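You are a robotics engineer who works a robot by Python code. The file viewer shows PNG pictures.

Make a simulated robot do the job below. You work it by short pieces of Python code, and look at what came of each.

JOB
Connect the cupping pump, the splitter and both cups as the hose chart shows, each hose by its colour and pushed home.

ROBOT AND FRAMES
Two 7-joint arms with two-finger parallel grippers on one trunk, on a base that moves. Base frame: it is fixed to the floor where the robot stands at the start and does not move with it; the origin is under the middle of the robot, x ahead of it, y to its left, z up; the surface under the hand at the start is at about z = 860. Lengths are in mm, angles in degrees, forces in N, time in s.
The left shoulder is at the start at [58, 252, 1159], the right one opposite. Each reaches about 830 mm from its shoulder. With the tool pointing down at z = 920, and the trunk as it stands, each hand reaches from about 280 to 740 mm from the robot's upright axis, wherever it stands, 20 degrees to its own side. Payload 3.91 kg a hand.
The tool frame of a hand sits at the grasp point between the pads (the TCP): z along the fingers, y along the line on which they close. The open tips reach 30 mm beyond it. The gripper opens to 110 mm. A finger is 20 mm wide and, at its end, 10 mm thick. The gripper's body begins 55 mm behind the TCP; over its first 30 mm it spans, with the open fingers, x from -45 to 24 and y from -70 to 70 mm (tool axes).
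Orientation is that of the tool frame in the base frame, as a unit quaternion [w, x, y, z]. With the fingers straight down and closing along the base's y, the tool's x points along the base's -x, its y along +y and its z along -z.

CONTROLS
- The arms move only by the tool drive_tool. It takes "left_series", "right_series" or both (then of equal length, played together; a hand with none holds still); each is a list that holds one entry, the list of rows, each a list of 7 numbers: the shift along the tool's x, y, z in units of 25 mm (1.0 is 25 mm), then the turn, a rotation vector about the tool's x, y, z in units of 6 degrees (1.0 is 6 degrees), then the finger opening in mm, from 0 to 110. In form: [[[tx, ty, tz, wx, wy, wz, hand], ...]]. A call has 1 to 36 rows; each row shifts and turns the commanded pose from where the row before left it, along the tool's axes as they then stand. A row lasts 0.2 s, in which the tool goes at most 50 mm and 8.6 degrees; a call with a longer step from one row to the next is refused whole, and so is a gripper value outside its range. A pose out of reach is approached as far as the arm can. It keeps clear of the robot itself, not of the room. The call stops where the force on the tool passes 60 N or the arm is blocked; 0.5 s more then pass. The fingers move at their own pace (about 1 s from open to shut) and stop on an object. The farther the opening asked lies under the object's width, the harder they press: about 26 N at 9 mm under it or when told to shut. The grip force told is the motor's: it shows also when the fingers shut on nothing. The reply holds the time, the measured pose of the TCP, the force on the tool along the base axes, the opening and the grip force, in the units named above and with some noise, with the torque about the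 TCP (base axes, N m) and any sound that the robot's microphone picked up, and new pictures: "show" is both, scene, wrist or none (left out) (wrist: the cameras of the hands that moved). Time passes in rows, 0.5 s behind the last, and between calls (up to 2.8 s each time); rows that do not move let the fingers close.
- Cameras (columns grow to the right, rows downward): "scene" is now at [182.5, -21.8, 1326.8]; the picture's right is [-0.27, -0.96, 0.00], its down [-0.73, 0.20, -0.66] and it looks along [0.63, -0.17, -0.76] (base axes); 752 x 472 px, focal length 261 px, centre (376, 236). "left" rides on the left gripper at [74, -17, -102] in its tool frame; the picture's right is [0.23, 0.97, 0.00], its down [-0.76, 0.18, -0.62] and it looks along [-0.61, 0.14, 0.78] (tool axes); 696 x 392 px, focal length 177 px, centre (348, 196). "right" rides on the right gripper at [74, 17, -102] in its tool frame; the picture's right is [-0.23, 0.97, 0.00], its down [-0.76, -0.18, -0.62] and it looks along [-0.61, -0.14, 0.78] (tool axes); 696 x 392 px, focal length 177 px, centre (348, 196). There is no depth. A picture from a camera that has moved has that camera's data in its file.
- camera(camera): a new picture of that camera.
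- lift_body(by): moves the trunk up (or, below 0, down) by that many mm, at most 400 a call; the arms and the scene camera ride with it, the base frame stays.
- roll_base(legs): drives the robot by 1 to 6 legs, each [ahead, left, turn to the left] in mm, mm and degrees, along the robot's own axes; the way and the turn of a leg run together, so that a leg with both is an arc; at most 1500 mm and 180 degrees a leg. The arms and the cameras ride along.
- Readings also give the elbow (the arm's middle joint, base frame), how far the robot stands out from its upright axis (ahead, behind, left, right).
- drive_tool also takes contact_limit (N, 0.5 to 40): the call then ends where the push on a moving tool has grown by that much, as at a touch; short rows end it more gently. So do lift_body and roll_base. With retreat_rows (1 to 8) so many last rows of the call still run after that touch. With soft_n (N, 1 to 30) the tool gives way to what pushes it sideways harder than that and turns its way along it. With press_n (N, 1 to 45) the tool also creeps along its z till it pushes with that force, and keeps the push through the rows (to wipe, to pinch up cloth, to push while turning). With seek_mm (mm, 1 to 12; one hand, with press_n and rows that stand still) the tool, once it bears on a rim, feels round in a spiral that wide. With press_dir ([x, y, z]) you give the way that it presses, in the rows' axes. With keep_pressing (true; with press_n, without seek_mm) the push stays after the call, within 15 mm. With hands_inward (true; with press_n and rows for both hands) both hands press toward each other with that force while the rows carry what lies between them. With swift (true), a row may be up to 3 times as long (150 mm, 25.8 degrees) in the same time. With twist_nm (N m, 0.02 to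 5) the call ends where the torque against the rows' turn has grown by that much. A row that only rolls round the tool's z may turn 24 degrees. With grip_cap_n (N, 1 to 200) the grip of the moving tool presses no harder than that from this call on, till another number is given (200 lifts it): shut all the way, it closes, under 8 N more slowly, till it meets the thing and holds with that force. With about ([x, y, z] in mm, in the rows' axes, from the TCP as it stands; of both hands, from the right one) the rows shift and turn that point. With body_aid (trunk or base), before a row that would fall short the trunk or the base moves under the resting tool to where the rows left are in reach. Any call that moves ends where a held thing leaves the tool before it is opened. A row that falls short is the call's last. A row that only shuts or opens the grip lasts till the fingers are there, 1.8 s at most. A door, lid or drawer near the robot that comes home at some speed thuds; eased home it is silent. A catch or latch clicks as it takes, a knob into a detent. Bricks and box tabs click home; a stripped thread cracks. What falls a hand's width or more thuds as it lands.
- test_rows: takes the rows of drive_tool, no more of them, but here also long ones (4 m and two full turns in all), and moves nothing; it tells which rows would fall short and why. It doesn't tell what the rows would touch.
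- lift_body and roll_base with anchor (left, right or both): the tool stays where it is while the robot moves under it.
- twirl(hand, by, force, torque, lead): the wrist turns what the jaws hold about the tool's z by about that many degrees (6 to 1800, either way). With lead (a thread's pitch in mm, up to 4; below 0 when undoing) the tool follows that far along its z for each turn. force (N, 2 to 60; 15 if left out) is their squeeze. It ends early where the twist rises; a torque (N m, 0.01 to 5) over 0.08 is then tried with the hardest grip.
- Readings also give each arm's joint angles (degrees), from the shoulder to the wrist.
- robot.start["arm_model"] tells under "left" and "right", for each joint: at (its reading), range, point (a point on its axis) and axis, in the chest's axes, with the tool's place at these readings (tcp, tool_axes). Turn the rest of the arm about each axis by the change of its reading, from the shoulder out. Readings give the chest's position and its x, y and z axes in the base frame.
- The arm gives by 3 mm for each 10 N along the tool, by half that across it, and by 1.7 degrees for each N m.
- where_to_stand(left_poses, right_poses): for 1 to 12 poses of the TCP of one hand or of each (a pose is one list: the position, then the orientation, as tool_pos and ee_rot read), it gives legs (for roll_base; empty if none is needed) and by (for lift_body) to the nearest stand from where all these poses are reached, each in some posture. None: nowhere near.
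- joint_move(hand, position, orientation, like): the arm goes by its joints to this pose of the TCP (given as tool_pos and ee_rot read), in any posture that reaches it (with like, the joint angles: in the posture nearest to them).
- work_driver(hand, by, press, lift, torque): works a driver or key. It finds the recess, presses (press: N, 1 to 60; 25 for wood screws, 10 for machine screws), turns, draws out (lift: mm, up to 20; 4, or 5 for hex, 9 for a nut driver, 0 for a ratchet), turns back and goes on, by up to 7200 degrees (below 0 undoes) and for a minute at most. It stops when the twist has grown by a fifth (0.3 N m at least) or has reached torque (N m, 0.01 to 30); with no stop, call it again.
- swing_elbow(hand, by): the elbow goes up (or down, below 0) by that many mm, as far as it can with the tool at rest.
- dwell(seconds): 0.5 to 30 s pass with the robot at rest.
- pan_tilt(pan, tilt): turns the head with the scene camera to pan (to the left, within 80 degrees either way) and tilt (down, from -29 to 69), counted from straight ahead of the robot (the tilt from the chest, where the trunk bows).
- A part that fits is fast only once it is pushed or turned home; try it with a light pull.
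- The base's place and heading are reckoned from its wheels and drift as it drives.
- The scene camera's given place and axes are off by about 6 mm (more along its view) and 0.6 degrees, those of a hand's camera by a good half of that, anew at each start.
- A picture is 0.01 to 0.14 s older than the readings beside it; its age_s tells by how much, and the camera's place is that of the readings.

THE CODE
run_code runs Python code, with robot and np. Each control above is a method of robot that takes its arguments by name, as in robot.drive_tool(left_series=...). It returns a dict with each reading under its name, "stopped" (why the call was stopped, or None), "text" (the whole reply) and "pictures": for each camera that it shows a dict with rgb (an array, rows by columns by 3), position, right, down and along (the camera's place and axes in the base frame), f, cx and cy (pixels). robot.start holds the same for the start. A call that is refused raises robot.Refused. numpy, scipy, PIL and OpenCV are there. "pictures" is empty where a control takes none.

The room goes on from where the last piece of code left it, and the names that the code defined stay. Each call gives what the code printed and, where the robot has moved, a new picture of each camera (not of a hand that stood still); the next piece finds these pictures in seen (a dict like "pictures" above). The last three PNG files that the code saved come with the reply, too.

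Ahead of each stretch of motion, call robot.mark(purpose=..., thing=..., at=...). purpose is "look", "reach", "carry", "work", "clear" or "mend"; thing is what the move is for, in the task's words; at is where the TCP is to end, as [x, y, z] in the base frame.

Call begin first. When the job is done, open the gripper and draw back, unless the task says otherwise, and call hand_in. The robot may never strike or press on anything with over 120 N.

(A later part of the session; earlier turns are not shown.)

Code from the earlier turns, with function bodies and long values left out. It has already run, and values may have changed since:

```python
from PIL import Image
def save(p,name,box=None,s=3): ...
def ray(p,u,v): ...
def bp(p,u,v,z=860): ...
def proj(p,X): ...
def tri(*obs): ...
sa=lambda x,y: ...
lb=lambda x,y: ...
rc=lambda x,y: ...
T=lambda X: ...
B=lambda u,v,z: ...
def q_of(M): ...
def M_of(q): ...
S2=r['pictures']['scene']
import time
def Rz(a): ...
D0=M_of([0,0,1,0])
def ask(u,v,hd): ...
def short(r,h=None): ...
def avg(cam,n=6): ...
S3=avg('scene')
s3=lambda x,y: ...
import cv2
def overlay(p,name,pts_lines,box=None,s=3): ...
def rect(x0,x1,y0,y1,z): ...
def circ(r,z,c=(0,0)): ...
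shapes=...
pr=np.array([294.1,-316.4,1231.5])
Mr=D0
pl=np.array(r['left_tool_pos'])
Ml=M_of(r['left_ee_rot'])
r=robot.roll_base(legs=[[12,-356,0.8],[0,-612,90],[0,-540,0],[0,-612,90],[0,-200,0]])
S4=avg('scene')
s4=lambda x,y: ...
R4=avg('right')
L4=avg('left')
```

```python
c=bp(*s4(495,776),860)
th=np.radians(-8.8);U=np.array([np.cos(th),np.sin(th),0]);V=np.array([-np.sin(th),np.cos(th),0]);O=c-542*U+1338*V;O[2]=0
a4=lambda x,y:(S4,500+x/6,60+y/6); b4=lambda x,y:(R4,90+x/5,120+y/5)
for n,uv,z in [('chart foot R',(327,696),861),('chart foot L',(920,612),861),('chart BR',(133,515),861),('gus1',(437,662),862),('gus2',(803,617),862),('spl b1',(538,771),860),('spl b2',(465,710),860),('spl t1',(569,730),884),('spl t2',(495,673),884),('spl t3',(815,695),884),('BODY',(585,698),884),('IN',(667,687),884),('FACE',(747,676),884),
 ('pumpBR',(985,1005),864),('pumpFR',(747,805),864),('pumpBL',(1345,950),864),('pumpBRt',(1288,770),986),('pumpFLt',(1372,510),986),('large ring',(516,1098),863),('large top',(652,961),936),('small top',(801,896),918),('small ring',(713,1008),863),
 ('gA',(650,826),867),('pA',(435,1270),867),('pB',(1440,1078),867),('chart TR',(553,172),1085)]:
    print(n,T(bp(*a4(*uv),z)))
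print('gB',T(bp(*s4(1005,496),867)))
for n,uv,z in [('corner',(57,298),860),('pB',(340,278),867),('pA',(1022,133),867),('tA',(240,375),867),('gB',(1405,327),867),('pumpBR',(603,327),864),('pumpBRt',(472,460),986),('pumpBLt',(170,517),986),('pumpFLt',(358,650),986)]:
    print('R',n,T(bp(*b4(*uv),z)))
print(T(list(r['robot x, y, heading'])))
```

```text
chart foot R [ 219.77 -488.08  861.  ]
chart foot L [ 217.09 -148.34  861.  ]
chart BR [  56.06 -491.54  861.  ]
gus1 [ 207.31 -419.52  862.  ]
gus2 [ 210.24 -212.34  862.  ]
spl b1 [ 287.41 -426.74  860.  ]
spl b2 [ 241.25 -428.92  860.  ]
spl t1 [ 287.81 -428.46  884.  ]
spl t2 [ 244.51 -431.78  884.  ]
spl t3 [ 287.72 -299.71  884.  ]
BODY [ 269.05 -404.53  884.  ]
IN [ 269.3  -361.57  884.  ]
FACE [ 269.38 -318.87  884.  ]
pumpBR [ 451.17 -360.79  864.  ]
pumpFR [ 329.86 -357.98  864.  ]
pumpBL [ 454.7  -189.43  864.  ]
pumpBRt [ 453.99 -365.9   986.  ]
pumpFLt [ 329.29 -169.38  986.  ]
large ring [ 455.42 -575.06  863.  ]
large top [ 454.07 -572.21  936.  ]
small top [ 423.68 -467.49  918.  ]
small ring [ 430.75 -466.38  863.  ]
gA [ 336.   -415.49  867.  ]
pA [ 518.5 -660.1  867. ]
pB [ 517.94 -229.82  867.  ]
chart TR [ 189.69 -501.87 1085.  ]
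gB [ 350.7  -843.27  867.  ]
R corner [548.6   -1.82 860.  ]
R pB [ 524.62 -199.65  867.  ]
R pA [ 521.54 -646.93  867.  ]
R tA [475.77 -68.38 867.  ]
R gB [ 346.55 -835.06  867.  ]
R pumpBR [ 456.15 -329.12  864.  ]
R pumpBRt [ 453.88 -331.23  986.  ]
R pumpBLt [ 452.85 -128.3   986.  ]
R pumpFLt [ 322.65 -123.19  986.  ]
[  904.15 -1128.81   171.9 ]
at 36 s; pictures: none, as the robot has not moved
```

```python
src=r'''
import numpy as np
from scipy.spatial.transform import Rotation as Rot, Slerp
from scipy.optimize import least_squares
def rv(a,deg):
    a=np.asarray(a,float);a=a/np.linalg.norm(a);t=np.radians(deg);K=np.array([[0,-a[2],a[1]],[a[2],0,-a[0]],[-a[1],a[0],0]])
    return np.eye(3)+np.sin(t)*K+(1-np.cos(t))*K@K
class Arm:
    def __init__(s,m):
        s.at=np.array(m['at']);s.rng=np.array(m['range']);s.pt=np.array(m['point']);s.ax=np.array(m['axis']);s.tcp=np.array(m['tcp']);s.M=np.array(m['tool_axes']).T
    def fk(s,q):
        R=np.eye(3);t=np.zeros(3);pts=[];axs=[]
        for i in range(7):
            pts.append(R@s.pt[i]+t);axs.append(R@s.ax[i])
            Ri=rv(s.ax[i],q[i]-s.at[i]);t=t+R@(s.pt[i]-Ri@s.pt[i]);R=R@Ri
        return R@s.tcp+t,R@s.M,np.array(pts),np.array(axs)
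    def ik(s,p,M,q0,it=60,null=0.0):
        q=np.array(q0,float);mid=s.rng.mean(1);half=(s.rng[:,1]-s.rng[:,0])/2
        for k in range(it):
            t,R,pts,axs=s.fk(q)
            e=np.r_[(p-t)/200,Rot.from_matrix(M@R.T).as_rotvec()]
            if np.linalg.norm(e)<2e-3 and (null==0 or k>it-12): break
            J=np.vstack([np.cross(axs,t-pts).T/200,axs.T])
            w=np.ones(7)
            for _ in range(2):
                Jw=J*w;Ji=Jw.T@np.linalg.inv(Jw@Jw.T+2e-3*np.eye(6));dq=w*(Ji@e)
                if null and k<=it-12: dq+=w*((np.eye(7)-Ji@Jw)@(-null*((q-mid)/half)**5))
                dq=np.degrees(dq);dq*=min(1,20/max(1e-9,np.abs(dq).max()))
                bad=((q+dq<s.rng[:,0])|(q+dq>s.rng[:,1]))&((q<=s.rng[:,0]+1e-6)|(q>=s.rng[:,1]-1e-6))
                if not bad.any(): break
                w[bad]=0
            q=np.clip(q+dq,s.rng[:,0],s.rng[:,1])
        t,R,pts,axs=s.fk(q)
        err=np.linalg.norm(p-t)+np.degrees(Rot.from_matrix(M@R.T).magnitude())*3
        return q,err,pts
    def margin(s,q): return float(np.min(np.minimum(q-s.rng[:,0],s.rng[:,1]-q)))
Z=np.array([0,0,1.])
def az(d): return np.array([np.cos(np.radians(d)),np.sin(np.radians(d)),0])
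def tool(n,w,al):
    "n nozzle direction, w unit vector (perp to n) toward the wrist side, al angle between tool z and n"
    n=np.asarray(n,float);w=np.asarray(w,float);w=w-n*(w@n);w/=np.linalg.norm(w);a=np.radians(al)
    z=n*np.cos(a)-w*np.sin(a);x=n*np.sin(a)+w*np.cos(a)
    return np.c_[x,np.cross(z,x),z]
def boxpts(x0,x1,y0,y1,z0,z1,st=7):
    g=np.array(np.meshgrid(*[np.linspace(a,b,max(2,int(abs(b-a)/st)+1)) for a,b in((x0,x1),(y0,y1),(z0,z1))])).reshape(3,-1).T
    k=np.isclose(g[:,0],x0)|np.isclose(g[:,0],x1)|np.isclose(g[:,1],y0)|np.isclose(g[:,1],y1)|np.isclose(g[:,2],z0)|np.isclose(g[:,2],z1)
    return g[k]
def sdbox(P,c,h,R=None):
    Q=P-np.asarray(c)
    if R is not None: Q=Q@R
    d=np.abs(Q)-np.asarray(h); return np.linalg.norm(np.maximum(d,0),axis=1)+np.minimum(d.max(1),0)
def sdcyl(P,c,r,z0,z1):
    d=np.c_[np.linalg.norm(P[:,:2]-np.asarray(c),axis=1)-r,np.abs(P[:,2]-(z0+z1)/2)-(z1-z0)/2]
    return np.linalg.norm(np.maximum(d,0),axis=1)+np.minimum(d.max(1),0)
def bx(P,u0,u1,v0,v1,z0,z1): return sdbox(P,[(u0+u1)/2,(v0+v1)/2,(z0+z1)/2],[(u1-u0)/2,(v1-v0)/2,(z1-z0)/2])
'''
exec(src)
ARM={h:Arm(robot.start['arm_model'][h]) for h in ('left','right')}
ENV=dict(pump=(330,455,-348,-148,860,986),spl=(242,290,-417,-287,860,884),chart=(56,190,-478,-122,1085),small=(430,-456,918),large=(456,-562,936),tz=860)
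def envd(P):
    E=ENV;u0,u1,v0,v1,zt=E['chart'];an=np.degrees(np.arctan2(u1-u0,zt-860));Lb=np.hypot(u1-u0,zt-860)
    d={'pump':bx(P,*E['pump']),'spl':bx(P,*E['spl']),'table':bx(P,0,542,-1338,0,800,E['tz']),'orange':bx(P,250,380,-1130,-970,860,1320),
       'chart':sdbox(P,[(u0+u1)/2,(v0+v1)/2,(zt+860)/2],[2,(v1-v0)/2,Lb/2],rv([0,1,0],an))}
    d['gus']=np.minimum(*[sdbox(P,[u0+131-20,vv,945],[20,2,90],rv([0,1,0],-14)) for vv in (v0+71,v1-71)])
    for k,R_ in (('small',27),('large',39)):
        c=E[k];d[k]=np.minimum.reduce([sdcyl(P,c[:2],R_,860,c[2]-40),sdcyl(P,c[:2],R_*0.8,860,c[2]-24),sdcyl(P,c[:2],12.5,860,c[2])])
    return d
from functools import lru_cache
@lru_cache(None)
def gparts(h,op):
    s=1 if h=='right' else -1;o=op/2
    return {'body':(boxpts(-23,24,-56,56,-95,-55),0),'back':(boxpts(-45,-23,-56,56,-95,-55),0),
      'fing':(np.vstack([boxpts(-10,10,a*o,a*(o+10),8,30,5) for a in(1,-1)]+[boxpts(-11,11,a*o,a*(o+15),-55,8) for a in(1,-1)]),0),
      'cam':(np.array([[82,19*s,-110.]]),25),'neck':(np.array([[0,0,z] for z in(-110,-130,-150.)]),38),'wrist':(np.array([[0,0,-190.]]),52)}
def clear(h,p,M,op=14,pts=None,skip=(('fing','table'),),n=3):
    out=[]
    parts={k:(p+P_@M.T,r_) for k,(P_,r_) in gparts(h,int(op)).items()}
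    if pts is not None:
        w,e=pts[5],pts[3]
        parts['fore']=(np.array([w+(e-w)*t for t in np.linspace(.25,1,8)]),65)
    for k,(P_,r_) in parts.items():
        for e,d in envd(P_).items():
            if (k,e) not in skip: out.append((round(float(d.min()-r_)),k,e))
    return sorted(out)[:n]
GZ=22
def pick(c,naz,al,roll=0):
    n=az(naz);M=tool(n,rv(n,roll)@Z,al);return np.array([c[0],c[1],867.])-M[:,2]*GZ,M
def vins(c,waz,al):
    M=tool(-Z,az(waz),al);return np.array([c[0],c[1],c[2]+18.])-M[:,2]*GZ,M
def pins(c,roll,al,back=18):
    n=az(0);M=tool(n,rv(n,-roll)@Z,al);return np.array(c,float)-n*back-M[:,2]*GZ,M
for h in ('left','right'):
  for al in (40,50,60):
    for w in (-90,-100,-110): print('FACE',h,al,w,clear(h,*vins((271,-307,884),w,al),skip=(('fing','spl'),)))
for al in (55,65,80):
    for ro in (0,30,50,60): print('SUC',al,ro,clear('right',*pins((330,-190,890),ro,al),skip=(('fing','pump'),),n=2),clear('right',*pins((330,-190,890),ro,al,40),n=2))
print(robot.test_rows(right_series=[[[0,0,2,0,0,0,50],[0,0,2,0,0,15,50],[0,0,0,0,0,-40,50]]]))
```

```text
FACE left 40 -90 [(3, 'back', 'pump'), (3, 'body', 'pump'), (29, 'fing', 'table')]
FACE left 40 -100 [(7, 'back', 'pump'), (7, 'wrist', 'chart'), (9, 'body', 'pump')]
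FACE left 40 -110 [(-14, 'wrist', 'chart'), (12, 'back', 'pump'), (19, 'body', 'pump')]
FACE left 50 -90 [(3, 'back', 'pump'), (4, 'body', 'pump'), (28, 'body', 'gus')]
FACE left 50 -100 [(9, 'back', 'pump'), (14, 'body', 'gus'), (15, 'wrist', 'chart')]
FACE left 50 -110 [(-8, 'wrist', 'chart'), (17, 'body', 'gus'), (18, 'back', 'pump')]
FACE left 60 -90 [(4, 'back', 'pump'), (12, 'cam', 'table'), (14, 'body', 'pump')]
FACE left 60 -100 [(7, 'body', 'gus'), (12, 'cam', 'table'), (17, 'back', 'pump')]
FACE left 60 -110 [(1, 'wrist', 'chart'), (7, 'body', 'gus'), (11, 'neck', 'gus')]
FACE right 40 -90 [(3, 'back', 'pump'), (3, 'body', 'pump'), (29, 'fing', 'table')]
FACE right 40 -100 [(7, 'back', 'pump'), (7, 'wrist', 'chart'), (9, 'body', 'pump')]
FACE right 40 -110 [(-14, 'wrist', 'chart'), (9, 'cam', 'gus'), (12, 'back', 'pump')]
FACE right 50 -90 [(3, 'back', 'pump'), (4, 'body', 'pump'), (28, 'body', 'gus')]
FACE right 50 -100 [(9, 'back', 'pump'), (14, 'body', 'gus'), (15, 'wrist', 'chart')]
FACE right 50 -110 [(-8, 'wrist', 'chart'), (12, 'cam', 'gus'), (17, 'body', 'gus')]
FACE right 60 -90 [(4, 'back', 'pump'), (12, 'cam', 'table'), (14, 'body', 'pump')]
FACE right 60 -100 [(7, 'body', 'gus'), (12, 'cam', 'table'), (17, 'back', 'pump')]
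FACE right 60 -110 [(1, 'wrist', 'chart'), (7, 'body', 'gus'), (11, 'neck', 'gus')]
SUC 55 0 [(-43, 'wrist', 'chart'), (-15, 'wrist', 'gus')] [(-46, 'wrist', 'chart'), (-25, 'wrist', 'gus')]
SUC 55 30 [(-24, 'wrist', 'chart'), (11, 'fing', 'table')] [(-33, 'wrist', 'chart'), (-1, 'neck', 'chart')]
SUC 55 50 [(9, 'fing', 'table'), (11, 'back', 'table')] [(11, 'back', 'table'), (16, 'back', 'gus')]
SUC 55 60 [(0, 'back', 'table'), (6, 'body', 'table')] [(0, 'back', 'table'), (6, 'body', 'table')]
SUC 65 0 [(-21, 'wrist', 'chart'), (19, 'fing', 'table')] [(-43, 'wrist', 'chart'), (3, 'neck', 'chart')]
SUC 65 30 [(-3, 'wrist', 'chart'), (12, 'fing', 'table')] [(-17, 'wrist', 'chart'), (15, 'neck', 'chart')]
SUC 65 50 [(10, 'fing', 'table'), (20, 'back', 'table')] [(20, 'back', 'table'), (26, 'body', 'table')]
SUC 65 60 [(7, 'back', 'table'), (10, 'fing', 'table')] [(7, 'back', 'table'), (12, 'body', 'table')]
SUC 80 0 [(8, 'body', 'pump'), (15, 'neck', 'pump')] [(11, 'wrist', 'chart'), (23, 'cam', 'pump')]
SUC 80 30 [(8, 'body', 'pump'), (12, 'neck', 'pump')] [(16, 'cam', 'pump'), (21, 'wrist', 'chart')]
SUC 80 50 [(8, 'body', 'pump'), (11, 'fing', 'table')] [(29, 'fing', 'pump'), (30, 'body', 'pump')]
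SUC 80 60 [(8, 'body', 'pump'), (10, 'fing', 'table')] [(16, 'back', 'table'), (17, 'body', 'table')]
{'stopped': None, 'text': 'right hand would fall short: row 3 (row 3: joint 1, 6, 7 at its end (1 is at the shoulder); short by 2.0 mm and 86.0 degrees; another posture of the arm reaches the last pose; with body_aid the robot looks for a place from which the rows are in reach)', 'right hand would fall short': 'row 3 (row 3: joint 1, 6, 7 at its end (1 is at the shoulder); short by 2.0 mm and 86.0 degrees; another posture of the arm reaches the last pose; with body_aid the robot looks for a place from which the rows are in reach)', 'pictures': {}}
at 36 s; pictures: scene
```

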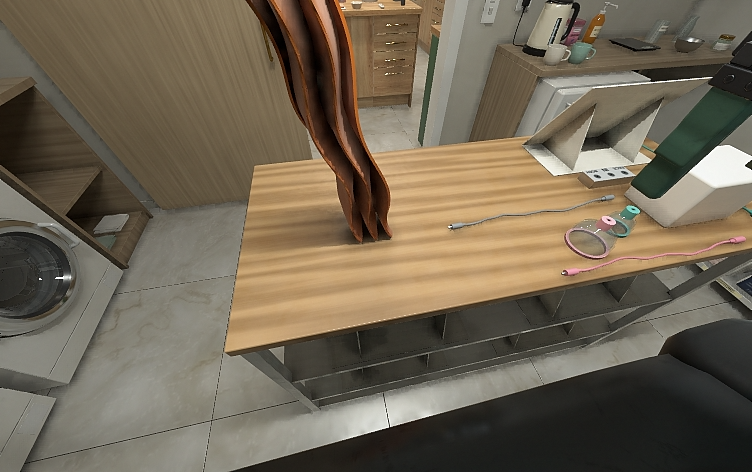

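```python
CH=np.array([[0.9093,0,-0.4161],[0,1,0],[0.4161,0,0.9093]]).T
def chest(st): 
    Rm=Rz(st[2]);return np.array([st[0],st[1],0])+Rm@np.array([39,0,1167.3+(st[3] if len(st)>3 else 0)]),Rm@CH
def interp(ws,dp=60,da=20):
    out=[ws[0]]
    for (p0,M0),(p1,M1) in zip(ws[:-1],ws[1:]):
        w=Rot.from_matrix(M1@M0.T).as_rotvec();n=int(max(1,np.ceil(np.linalg.norm(p1-p0)/dp),np.ceil(np.degrees(np.linalg.norm(w))/da)))
        out+=[(p0+(p1-p0)*k/n,Rot.from_rotvec(w*k/n).as_matrix()@M0) for k in range(1,n+1)]
    return out
def sols(h,ch,p,M):
    A=ARM[h];c,Rc=ch;res=[];s=1 if h=='left' else -1
    for j5,j6 in ((40*s,-50*s),(-140*s,50*s),(-40*s,-50*s),(140*s,50*s),(40*s,50*s),(140*s,-50*s)):
      for j7 in (-90,90):
        q,e,pts=A.ik(Rc.T@(p-c),Rc.T@M,[60,50,20,70,j5,j6,j7],it=40,null=0.3)
        if e<2 and not any(np.abs(q-x)[4:].max()<50 for x in res): res.append(q)
    return res
def track(h,ch,ws,q):
    A=ARM[h];c,Rc=ch;mm=999;qs=[]
    for p,M in interp(ws):
        q,e,pts=A.ik(Rc.T@(p-c),Rc.T@M,q,it=18,null=0.3);qs.append(q)
        if e>3: return -e,qs
        mm=min(mm,A.margin(q))
    return mm,qs
up=lambda w,d:(w[0]+(np.array([0,0,d]) if np.isscalar(d) else np.array(d,float)),w[1])
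def op(a,b,h1=150,h2=130,mid=None):
    return [a,up(a,h1)]+(mid or [])+[up(b,h2),b]
def yawmid(a,b,sgn):
    # middle pose for a half turn of the hand
    M=Rz(90*sgn)@tool(az(np.degrees(np.arctan2(a[1][1,0],a[1][0,0]))),Z,85)
    return [((a[0]+b[0])/2+np.array([0,0,170]),M)]
OPS={}
a=pick((338,-403),90,70);b=pins((330,-190,890),45,70);OPS['G1 roll']=op(a,b)
a=pick((338,-403),90,79);b=pins((330,-190,890),15,79);OPS['G1 top']=op(a,b)
a=pick((476,-78),0,55);b=vins((271,-307,884),-100,55);OPS['T1']=op(a,b)
a=pick((300,-540),-90,55);b=vins((271,-350,884),-85,55);OPS['G2']=op(a,b,60,50)
a=pick((520,-652),-90,60);b=vins((271,-393,884),-80,60);OPS['P1']=op(a,b)
a=pick((521,-213),90,60);b=vins((456,-562,936),20,60);OPS['P2']=op(a,b,150,50)
a=pick((215,-85),180,60);b=vins((430,-456,918),0,60);OPS['T2+']=op(a,b,150,50,yawmid(a,b,1));OPS['T2-']=op(a,b,150,50,yawmid(a,b,-1))
t=time.time()
for st in [(830,-550,180),(830,-400,180),(830,-250,180)]:
    print(st);ch=chest(st)
    for k,ws in OPS.items():
        for h in ('left','right'):
            out=[]
            for q in sols(h,ch,*ws[0]):
                m,qs=track(h,ch,ws,q);out.append((round(m),q.round().astype(int).tolist(),qs[-1].round().astype(int).tolist()))
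            out=[o for o in sorted(out,reverse=True) if o[0]>=0]
            if out: print('  ',k,h,out[:2])
print(time.time()-t)
```

```text
(830, -550, 180)
   G1 roll right [(0, [110, 23, -99, 95, -101, 98, 163], [113, 47, -116, 52, -31, 93, 165])]
   G1 top right [(15, [109, 28, -97, 98, 80, -92, -19], [105, 56, -88, 79, 104, -88, 21])]
   T1 right [(0, [107, 71, -100, 92, -80, 105, -158], [119, 6, -127, 63, -94, 109, -28])]
   G2 left [(4, [106, -19, -102, 41, 74, -108, -30], [88, -1, -70, 63, 88, -47, -39]), (3, [109, -20, -109, 41, -98, 105, 151], [97, 1, -86, 63, -75, 37, 139])]
   G2 right [(7, [89, 27, -74, 88, -93, 64, -37], [121, 3, -127, 72, -99, 106, -29]), (4, [80, 23, -60, 88, 78, -74, 142], [118, 5, -122, 72, 76, -109, 150])]
   P1 left [(16, [121, 7, -115, 119, 94, -94, 21], [83, 9, -68, 75, 84, -41, -33])]
   P1 right [(4, [87, 15, -86, 120, -121, 71, 13], [119, -4, -128, 68, -101, 109, -31])]
(830, -400, 180)
   G1 roll right [(13, [112, -3, -103, 72, 86, -96, -14], [89, 42, -68, 71, 119, -90, 16])]
   G1 top right [(18, [110, 4, -98, 79, 84, -91, -14], [105, 43, -87, 87, 102, -84, 41])]
   T1 right [(0, [104, 58, -97, 104, -74, 100, -134], [108, -23, -129, 22, -91, 115, -40])]
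   G2 left [(13, [116, 8, -114, 76, -96, 100, 158], [97, 25, -86, 82, -68, 38, 133]), (12, [116, 8, -113, 76, 84, -100, -22], [83, 22, -65, 82, 94, -52, -43])]
   G2 right [(0, [95, 4, -81, 70, -94, 59, -30], [109, -22, -119, 35, -105, 114, -42]), (0, [75, -5, -47, 71, 56, -81, 142], [108, -22, -115, 35, 70, -115, 138])]
   P1 left [(4, [119, 37, -119, 136, 79, -99, 11], [77, 29, -59, 89, 94, -48, -43])]
   T2+ right [(7, [87, 52, -70, 97, -128, 68, 46], [132, -16, -121, 121, -133, 99, -35])]
(830, -250, 180)
   G1 top left [(5, [97, 41, -82, 103, -98, 80, -30], [112, -18, -103, 39, -81, 99, -122]), (5, [86, 38, -66, 103, 75, -90, 148], [110, -18, -98, 38, 93, -101, 58])]
   T1 left [(2, [96, -21, -86, 49, 103, -99, 72], [80, 27, -53, 73, 105, -75, -69])]
   G2 left [(13, [115, 31, -111, 90, 73, -100, -29], [79, 40, -59, 87, 107, -59, -57]), (13, [114, 31, -109, 90, -108, 101, 151], [92, 43, -80, 87, -59, 48, 117])]
   P1 left [(0, [91, 74, -90, 140, 57, -108, -24], [69, 43, -47, 89, 107, -59, -60]), (0, [-36, 119, 30, 140, -115, 87, 168], [-54, 138, 45, 89, 10, 34, 68])]
7.976016998291016
at 36 s; pictures: none, as the robot has not moved
```

```python
def path2(c,naz,al,b,dyaw,h1=150,h2=80):
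    a=pick(c,naz,al);ws=[a,up(a,h1)];e=up(b,h2)
    Mb0=Rz(-dyaw)@b[1];w=Rot.from_matrix(Mb0@a[1].T).as_rotvec()
    for t_ in (.25,.5,.75): ws.append((ws[1][0]*(1-t_)+e[0]*t_,Rz(dyaw*t_)@Rot.from_rotvec(w*t_).as_matrix()@a[1]))
    return ws+[e,b]
VAR={'G1':[((al,ro),path2((338,-403),90,al,pins((330,-190,890),ro,al),-90,150,130)) for al,ro in((70,45),(79,30))],
'T1':[((al,),path2((476,-78),0,al,vins((271,-307,884),-100,al),-100,200,130)) for al in(50,60)],
'G2':[((55,),path2((300,-540),-90,55,vins((271,-350,884),-85,55),5,60,50))],
'P1':[((62,),path2((520,-652),-90,62,vins((271,-393,884),-80,62),10,150,80))],
'P2':[((al,w),path2((521,-213),90,al,vins((456,-562,936),w,al),w-90,150,50)) for al in(55,70) for w in(30,0,-45,-90)],
'T2':[((al,w),path2((215,-85),180,al,vins((430,-456,918),w,al),w-180,150,60)) for al in(50,65) for w in(20,-30,380,330)]}
def evalst(st,keys=None):
    ch=chest(st);res={}
    for k,vs in VAR.items():
        if keys and k not in keys: continue
        best=[]
        for par,ws in vs:
            for h in ('left','right'):
                sh=ch[0]+ch[1]@ARM[h].pt[1]
                dm=max(np.linalg.norm(p-190*M[:,2]-sh) for p,M in ws)
                if dm>635: continue
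                for q in sols(h,ch,*ws[0]):
                    m,qs=track(h,ch,ws,q)
                    if m>=0: best.append((round(m),h[0],par,round(dm)))
        res[k]=sorted(best,reverse=True)[:1]
    return res
t=time.time()
for st in [(830,-330,180),(830,-400,160),(830,-330,165),(870,-330,170),(830,-470,165),(870,-420,180),(830,-250,180)]:
    print(st,evalst(st),flush=True)
print(time.time()-t)
```

```text
(830, -330, 180) {'G1': [(14, 'r', (79, 30), 574)], 'T1': [], 'G2': [(14, 'l', (55,), 514)], 'P1': [(0, 'l', (62,), 495)], 'P2': [], 'T2': [(14, 'r', (50, 380), 482)]}
(830, -400, 160) {'G1': [], 'T1': [], 'G2': [(10, 'l', (55,), 454)], 'P1': [], 'P2': [], 'T2': [(19, 'r', (65, 20), 580)]}
(830, -330, 165) {'G1': [], 'T1': [(10, 'l', (60,), 598)], 'G2': [(10, 'l', (55,), 449)], 'P1': [], 'P2': [], 'T2': [(10, 'r', (65, 20), 567)]}
(870, -330, 170) {'G1': [], 'T1': [], 'G2': [(12, 'l', (55,), 507)], 'P1': [], 'P2': [], 'T2': [(15, 'r', (65, 20), 584)]}
(830, -470, 165) {'G1': [(12, 'r', (79, 30), 589)], 'T1': [], 'G2': [(12, 'l', (55,), 510)], 'P1': [], 'P2': [(1, 'l', (70, 30), 463)], 'T2': [(13, 'r', (50, 380), 528)]}
(870, -420, 180) {'G1': [(13, 'r', (79, 30), 565)], 'T1': [], 'G2': [(12, 'l', (55,), 584)], 'P1': [(12, 'l', (62,), 541)], 'P2': [(7, 'l', (70, 30), 493)], 'T2': [(15, 'r', (50, 380), 497)]}
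(830, -250, 180) {'G1': [], 'T1': [(4, 'l', (60,), 595)], 'G2': [(13, 'l', (55,), 506)], 'P1': [(0, 'l', (62,), 501)], 'P2': [], 'T2': [(8, 'r', (65, 20), 523)]}
33.79922699928284
at 36 s; pictures: none, as the robot has not moved
```

```python
def chest(st):
    dz=st[3] if len(st)>3 else 0;f=1-dz/94
    Rm=Rz(st[2]);return np.array([st[0],st[1],0])+Rm@np.array([39*f,0,1167.3+dz]),Rm@rv([0,1,0],24.6*f)
VAR['T1']=[((al,),path2((476,-78),0,al,vins((271,-307,884),-100,al),-100,200,130)) for al in(45,52,60)]
t=time.time()
for st in [(820,-420,180,90),(820,-480,180,90),(820,-350,175,90),(820,-450,190,90),(850,-500,180,0),(870,-450,195,0),(850,-380,170,0),(850,-420,180,0)]:
    print(st,evalst(st),flush=True)
print(time.time()-t)
```

```text
(820, -420, 180, 90) {'G1': [(21, 'r', (79, 30), 566)], 'T1': [], 'G2': [(14, 'l', (55,), 600)], 'P1': [(10, 'l', (62,), 565)], 'P2': [(8, 'l', (55, 30), 487)], 'T2': [(16, 'r', (50, 20), 508)]}
(820, -480, 180, 90) {'G1': [(21, 'r', (79, 30), 577)], 'T1': [(0, 'r', (45,), 632)], 'G2': [(10, 'l', (55,), 627)], 'P1': [(16, 'l', (62,), 578)], 'P2': [(12, 'l', (55, 30), 531)], 'T2': [(12, 'r', (50, 330), 522)]}
(820, -350, 175, 90) {'G1': [(4, 'r', (79, 30), 621)], 'T1': [], 'G2': [(15, 'l', (55,), 554)], 'P1': [(2, 'l', (62,), 538)], 'P2': [], 'T2': [(25, 'r', (65, 20), 553)]}
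(820, -450, 190, 90) {'G1': [(0, 'r', (70, 45), 584)], 'T1': [(0, 'r', (52,), 620)], 'G2': [(6, 'r', (55,), 612)], 'P1': [(20, 'l', (62,), 609)], 'P2': [(8, 'l', (55, 30), 534)], 'T2': [(14, 'r', (50, 330), 479)]}
(850, -500, 180, 0) {'G1': [(13, 'r', (79, 30), 553)], 'T1': [(0, 'r', (60,), 622)], 'G2': [(9, 'l', (55,), 607)], 'P1': [(15, 'l', (62,), 543)], 'P2': [(8, 'l', (55, 30), 512)], 'T2': [(17, 'r', (50, 330), 488)]}
(870, -450, 195, 0) {'G1': [], 'T1': [], 'G2': [(4, 'r', (55,), 569)], 'P1': [(15, 'l', (62,), 612)], 'P2': [(1, 'l', (55, 30), 531)], 'T2': [(15, 'r', (50, 330), 440)]}
(850, -380, 170, 0) {'G1': [(6, 'r', (79, 30), 603)], 'T1': [], 'G2': [(12, 'l', (55,), 506)], 'P1': [], 'P2': [], 'T2': [(22, 'r', (50, 20), 522)]}
(850, -420, 180, 0) {'G1': [(15, 'r', (79, 30), 546)], 'T1': [(0, 'r', (45,), 627)], 'G2': [(13, 'l', (55,), 567)], 'P1': [(8, 'l', (62,), 523)], 'P2': [(5, 'l', (70, 30), 482)], 'T2': [(12, 'r', (50, 380), 477)]}
43.42988681793213
at 36 s; pictures: none, as the robot has not moved
```

```python
VAR.pop('G1');VAR.pop('G2')
VAR['T1']=[((al,),path2((476,-78),0,al,vins((271,-307,884),-100,al),-100,200,130)) for al in(55,)]
def path3(c,naz,al,b,sg,h1=120,h2=90):
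    a=pick(c,naz,al);ws=[a,up(a,h1)];e=up(b,h2)
    Mb0=b[1]@Rz(-sg*180);w=Rot.from_matrix(Mb0@a[1].T).as_rotvec()
    for t_ in (.25,.5,.75): ws.append((ws[1][0]*(1-t_)+e[0]*t_,Rot.from_rotvec(w*t_).as_matrix()@a[1]@Rz(sg*180*t_)))
    return ws+[e,b]
VAR['GA+']=[((52,),path3((338,-403),90,52,vins((271,-350,884),-85,52),1))]
VAR['GA-']=[((52,),path3((338,-403),90,52,vins((271,-350,884),-85,52),-1))]
VAR['GB']=[((al,ro,dy,vv),path2((345,vv),-90,al,pins((330,-190,890),ro,al),dy,150,130)) for al,ro in((79,20),(79,0),(79,-20)) for dy in (90,) for vv in (-680,)]
VAR['T2']=[((al,w),path2((215,-85),180,al,vins((430,-456,918),w,al),w-180,150,60)) for al in(55,) for w in(10,370)]
print('GA+ mid nozzle',VAR['GA+'][0][1][3][1]@np.array([np.sin(.9),0,np.cos(.9)]))
t=time.time()
for st in [(830,-330,165),(830,-280,165),(830,-280,172),(820,-300,158),(830,-230,170),(850,-250,160),(850,-480,180),(830,-560,180)]:
    print(st,evalst(st),flush=True)
print(time.time()-t)
```

```text
GA+ mid nozzle [ 0.76  0.47 -0.44]
(830, -330, 165) {'T1': [(8, 'l', (55,), 609)], 'P1': [], 'P2': [], 'T2': [(3, 'r', (55, 10), 546)], 'GA+': [(16, 'l', (52,), 444)], 'GA-': [(24, 'l', (52,), 444)], 'GB': [(3, 'l', (79, 20, 90, -680), 625)]}
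(830, -280, 165) {'T1': [(14, 'l', (55,), 571)], 'P1': [], 'P2': [], 'T2': [], 'GA+': [(23, 'l', (52,), 443)], 'GA-': [(24, 'l', (52,), 443)], 'GB': [(2, 'l', (79, 20, 90, -680), 591)]}
(830, -280, 172) {'T1': [(9, 'l', (55,), 598)], 'P1': [], 'P2': [], 'T2': [(0, 'r', (55, 370), 547)], 'GA+': [(24, 'l', (52,), 470)], 'GA-': [(30, 'l', (52,), 470)], 'GB': [(6, 'l', (79, 0, 90, -680), 577)]}
(820, -300, 158) {'T1': [(16, 'l', (55,), 551)], 'P1': [], 'P2': [], 'T2': [], 'GA+': [(16, 'l', (52,), 407)], 'GA-': [(16, 'l', (52,), 407)], 'GB': [(0, 'l', (79, -20, 90, -680), 479)]}
(830, -230, 170) {'T1': [(14, 'l', (55,), 554)], 'P1': [], 'P2': [], 'T2': [], 'GA+': [(30, 'l', (52,), 465)], 'GA-': [(30, 'l', (52,), 465)], 'GB': [(4, 'l', (79, 20, 90, -680), 581)]}
(850, -250, 160) {'T1': [(15, 'l', (55,), 540)], 'P1': [], 'P2': [], 'T2': [], 'GA+': [(25, 'l', (52,), 446)], 'GA-': [(25, 'l', (52,), 446)], 'GB': [(2, 'l', (79, -20, 90, -680), 490)]}
(850, -480, 180) {'T1': [(0, 'r', (55,), 621)], 'P1': [(14, 'l', (62,), 537)], 'P2': [(12, 'l', (55, 30), 496)], 'T2': [(5, 'r', (55, 370), 493)], 'GA+': [(18, 'l', (52,), 565)], 'GA-': [(28, 'l', (52,), 565)], 'GB': [(3, 'r', (79, 20, 90, -680), 614)]}
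(830, -560, 180) {'T1': [], 'P1': [(16, 'l', (62,), 548)], 'P2': [], 'T2': [], 'GA+': [(14, 'l', (52,), 584)], 'GA-': [(21, 'l', (52,), 584)], 'GB': [(12, 'r', (79, 0, 90, -680), 548)]}
37.38460969924927
at 36 s; pictures: none, as the robot has not moved
```

```python
for uv in [(795,535),(828,528),(860,522)]: print(T(bp(*s4(*uv))))
def Bp(P_): P_=np.atleast_2d(np.asarray(P_,float));return O+P_[:,:1]*U+P_[:,1:2]*V+P_[:,2:3]*Z
def wire(u0,u1,v0,v1,z0,z1,col):
    return [(Bp(rect(u0,u1,v0,v1,z)),col) for z in(z0,z1)]+[(Bp([[u,v,z0],[u,v,z1]]),col) for u in(u0,u1) for v in(v0,v1)]
ln=[(Bp([[u,v,z] for z in np.linspace(860,1300,12)]),c) for u,c in((360,(0,255,0)),(400,(255,255,0)),(440,(255,0,0))) for v in(-990,)]
overlay(R4,'a.png',ln,None,2);overlay(L4,'b.png',ln,None,2)
```

```text
[  353.71 -1073.57   860.  ]
[  351.26 -1038.26   860.  ]
[  349.89 -1003.57   860.  ]
at 36 s; pictures: a.png, b.png
```

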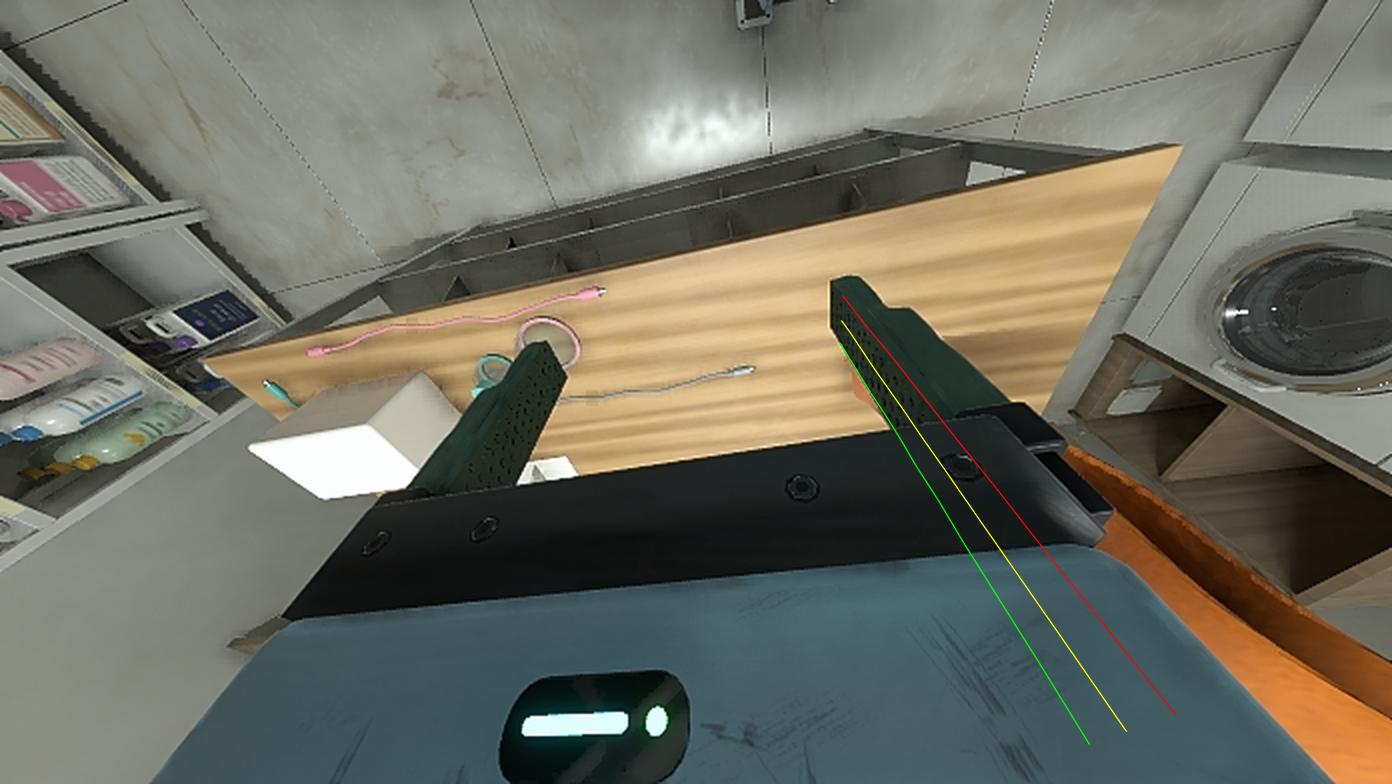

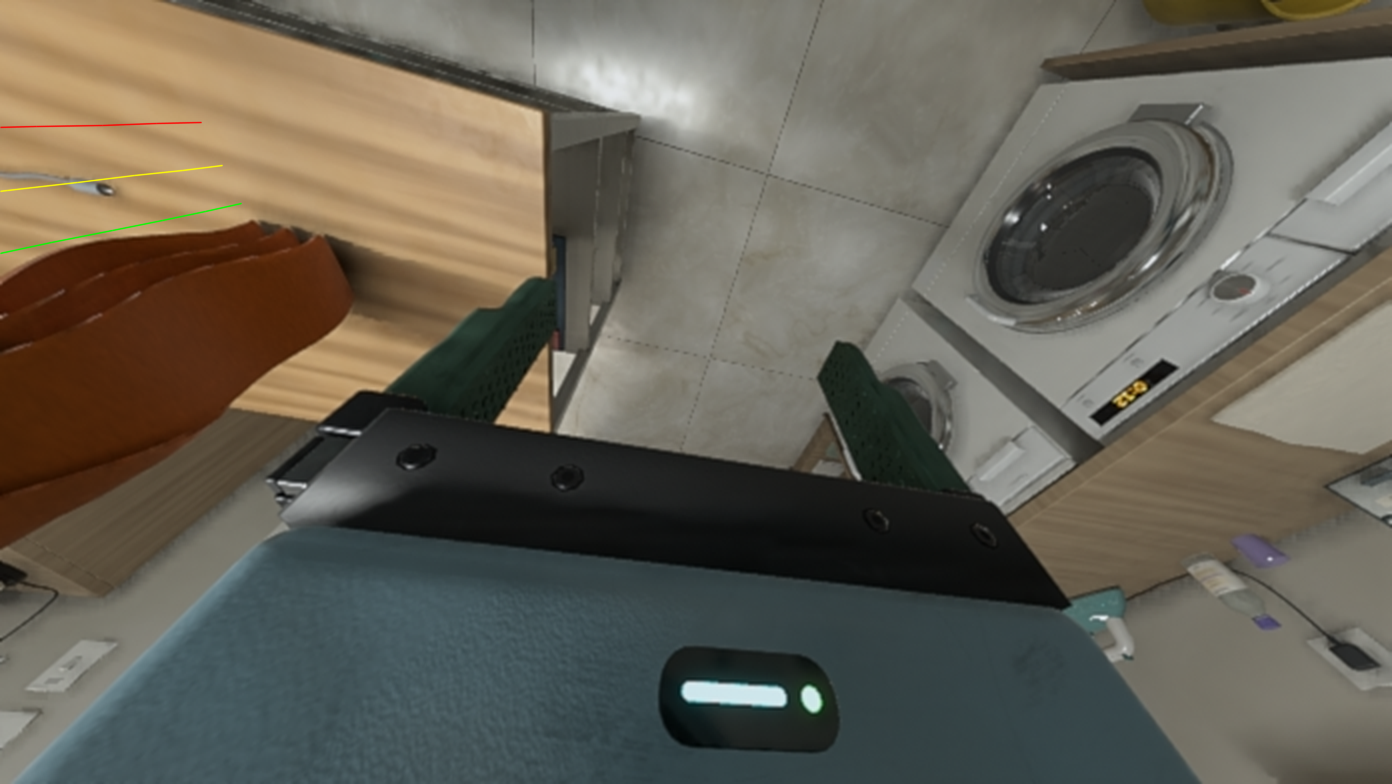

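```python
def stand(r):
    x,y,hd=r['robot x, y, heading'];t_=T([x,y,0]);return np.array([t_[0],t_[1],(hd-np.degrees(th))%360])
def leg(s0,s1):
    d=(Rz(-s0[2])@np.array([s1[0]-s0[0],s1[1]-s0[1],0]));a=s1[2]-s0[2]
    d=Rz(-a/2)@d/np.sinc(np.radians(a)/2/np.pi);return [float(d[0]),float(d[1]),float(a)]
robot.mark(purpose="reach",thing="teal hose",at=B(497,-885,1233).round().tolist())
r=robot.roll_base(legs=[leg(stand(r),(904,-500,180))])
print(r['stopped'],stand(r),r.get('cut short'))
S5=avg('scene');R5=avg('right');L5=avg('left');r5=r
save(S5,'a.png',(230,60,630,320),4);save(R5,'b.png',(250,40,650,260),4);save(L5,'c.png',(0,0,400,260),3)
```

```text
None [ 908.66 -499.72  179.4 ] None
at 42 s; pictures: scene, right, left, a.png, b.png, c.png
```

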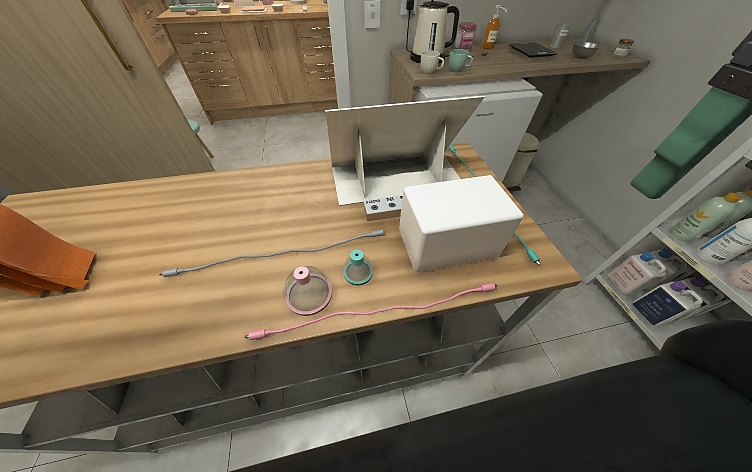

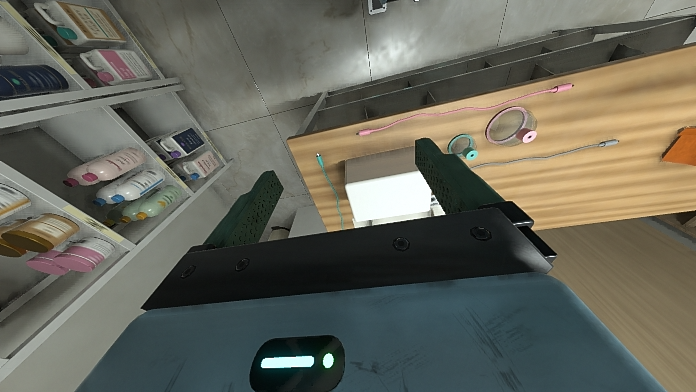

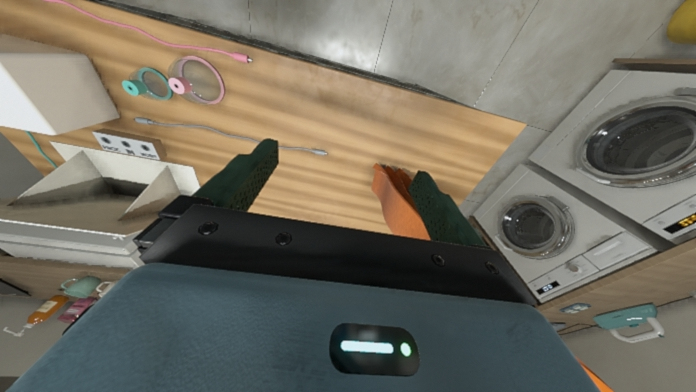

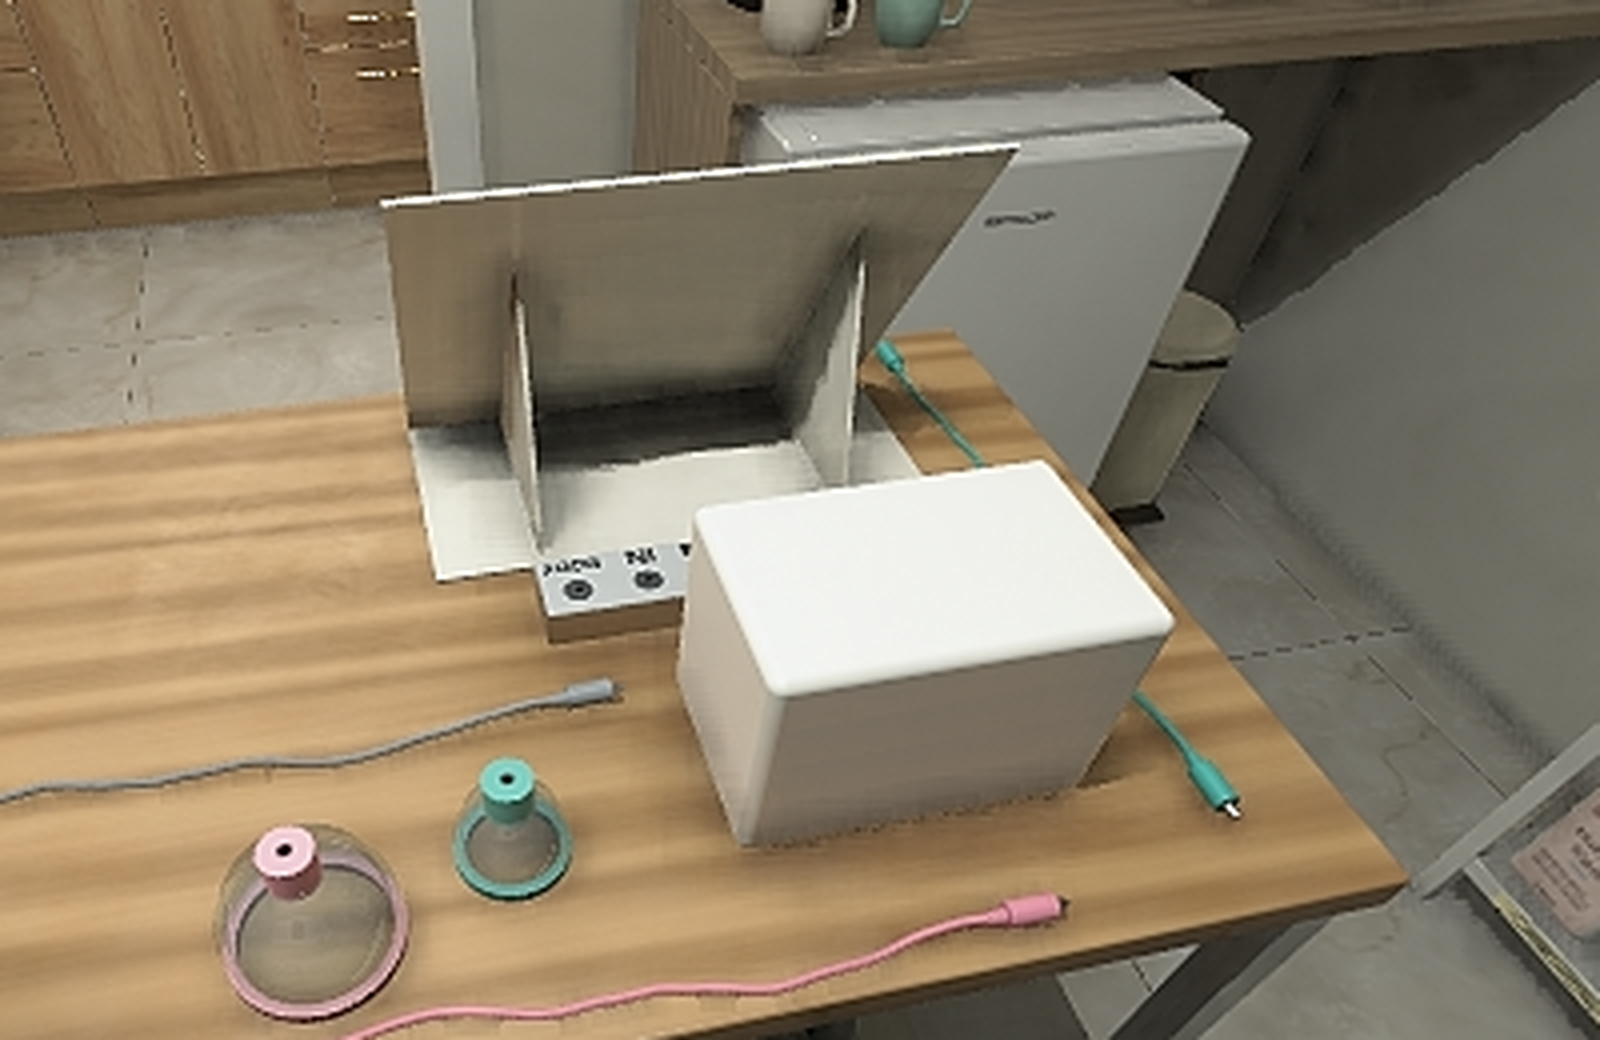

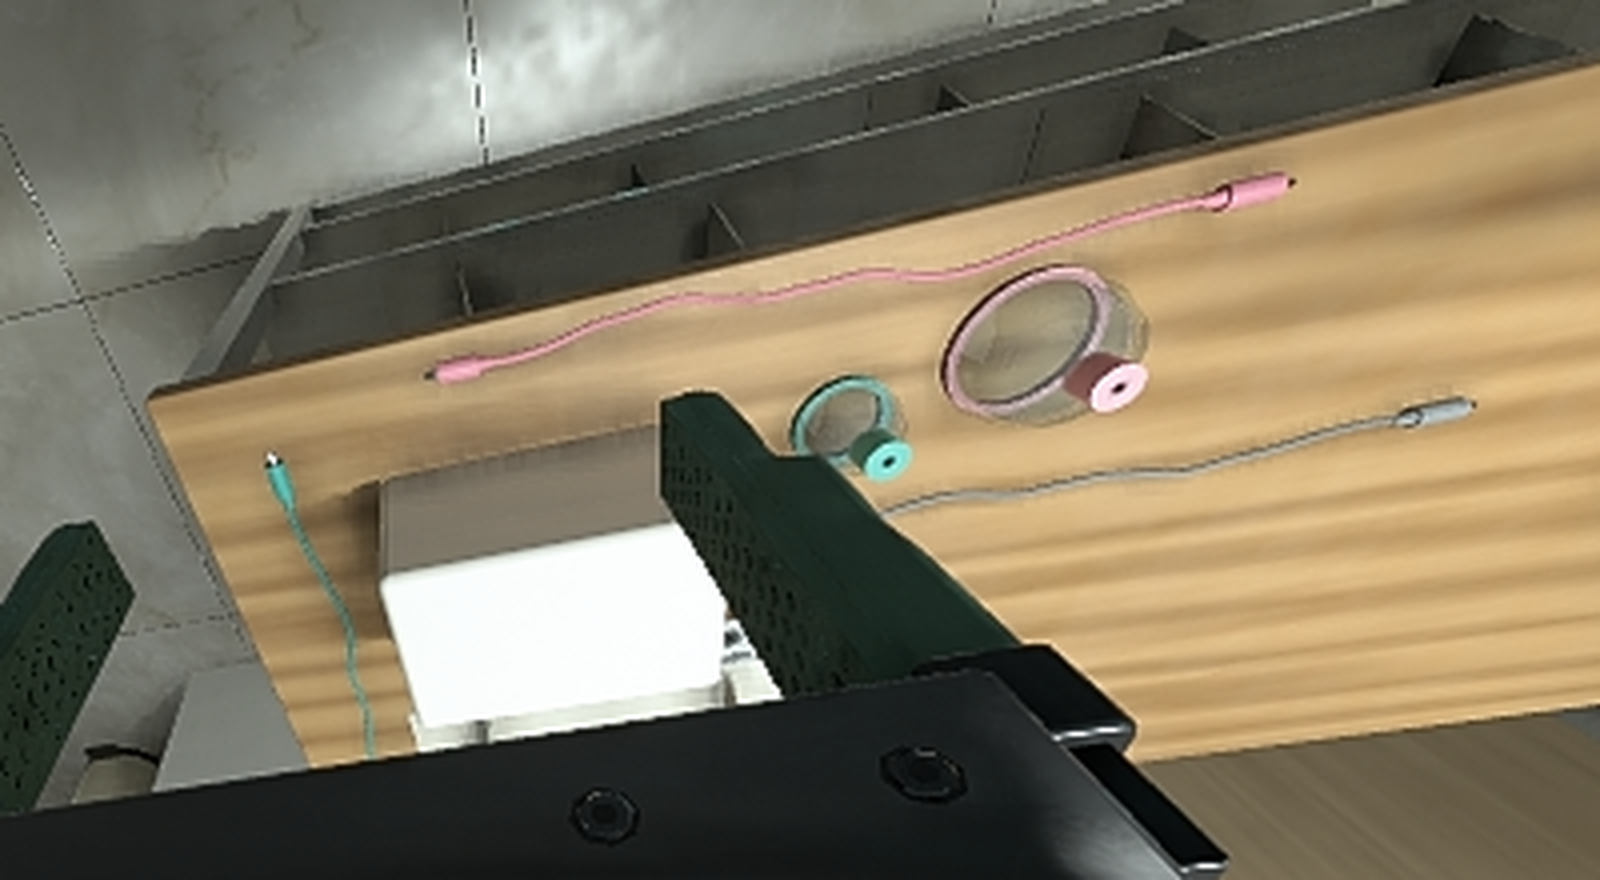

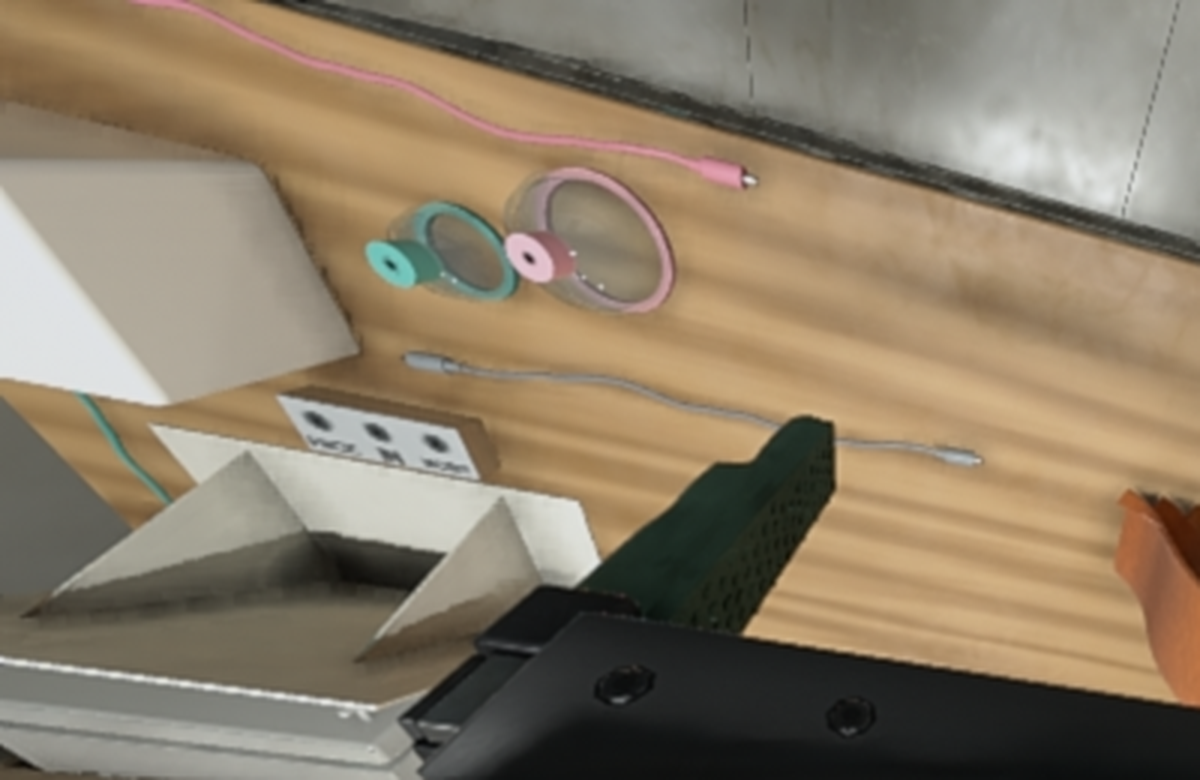

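```python
def pose(r,h): return np.array(r[h+'_tool_pos'],float),M_of(r[h+'_ee_rot'])
def fingers(p,M,w):
    o=w/2;out=[]
    for s in(1,-1):
        out.append((p+np.array([[10,s*o,-10],[10,s*o,30],[-10,s*o,30],[-10,s*o,-10]])@M.T,(255,255,0)))
        out.append((p+np.array([[10,s*o,30],[10,s*(o+10),30],[10,s*(o+10),10]])@M.T,(255,0,0)))
    return out
overlay(R5,'a.png',fingers(*pose(r5,'right'),109.8),(210,120,490,250),5.5)
overlay(L5,'b.png',fingers(*pose(r5,'left'),109.9),(200,120,480,250),5.5)
for h,p in(('right',R5),('left',L5)):
    t_,M=pose(r5,h);print(h,M.T@(p['position']-t_),[(M.T@p[k]).round(4).tolist() for k in('right','down','along')],r5[h+'_ee_rot'])
print(open('now.json').read()[:1500])
```

```text
right [  75.16   16.58 -100.9 ] [[-0.2277, 0.9737, -0.0001], [-0.762, -0.1782, -0.6225], [-0.6062, -0.1417, 0.7826]] [0.0, 0.997, -0.081, 0.0]
left [  72.47  -16.06 -101.7 ] [[0.2269, 0.974, 0.0007], [-0.762, 0.178, -0.6226], [-0.6065, 0.1408, 0.7826]] [0.0, 0.997, -0.08, 0.0]
{"scene": "pics/084_scene", "right": "pics/084_right", "left": "pics/084_left"}
at 42 s; pictures: a.png, b.png
```

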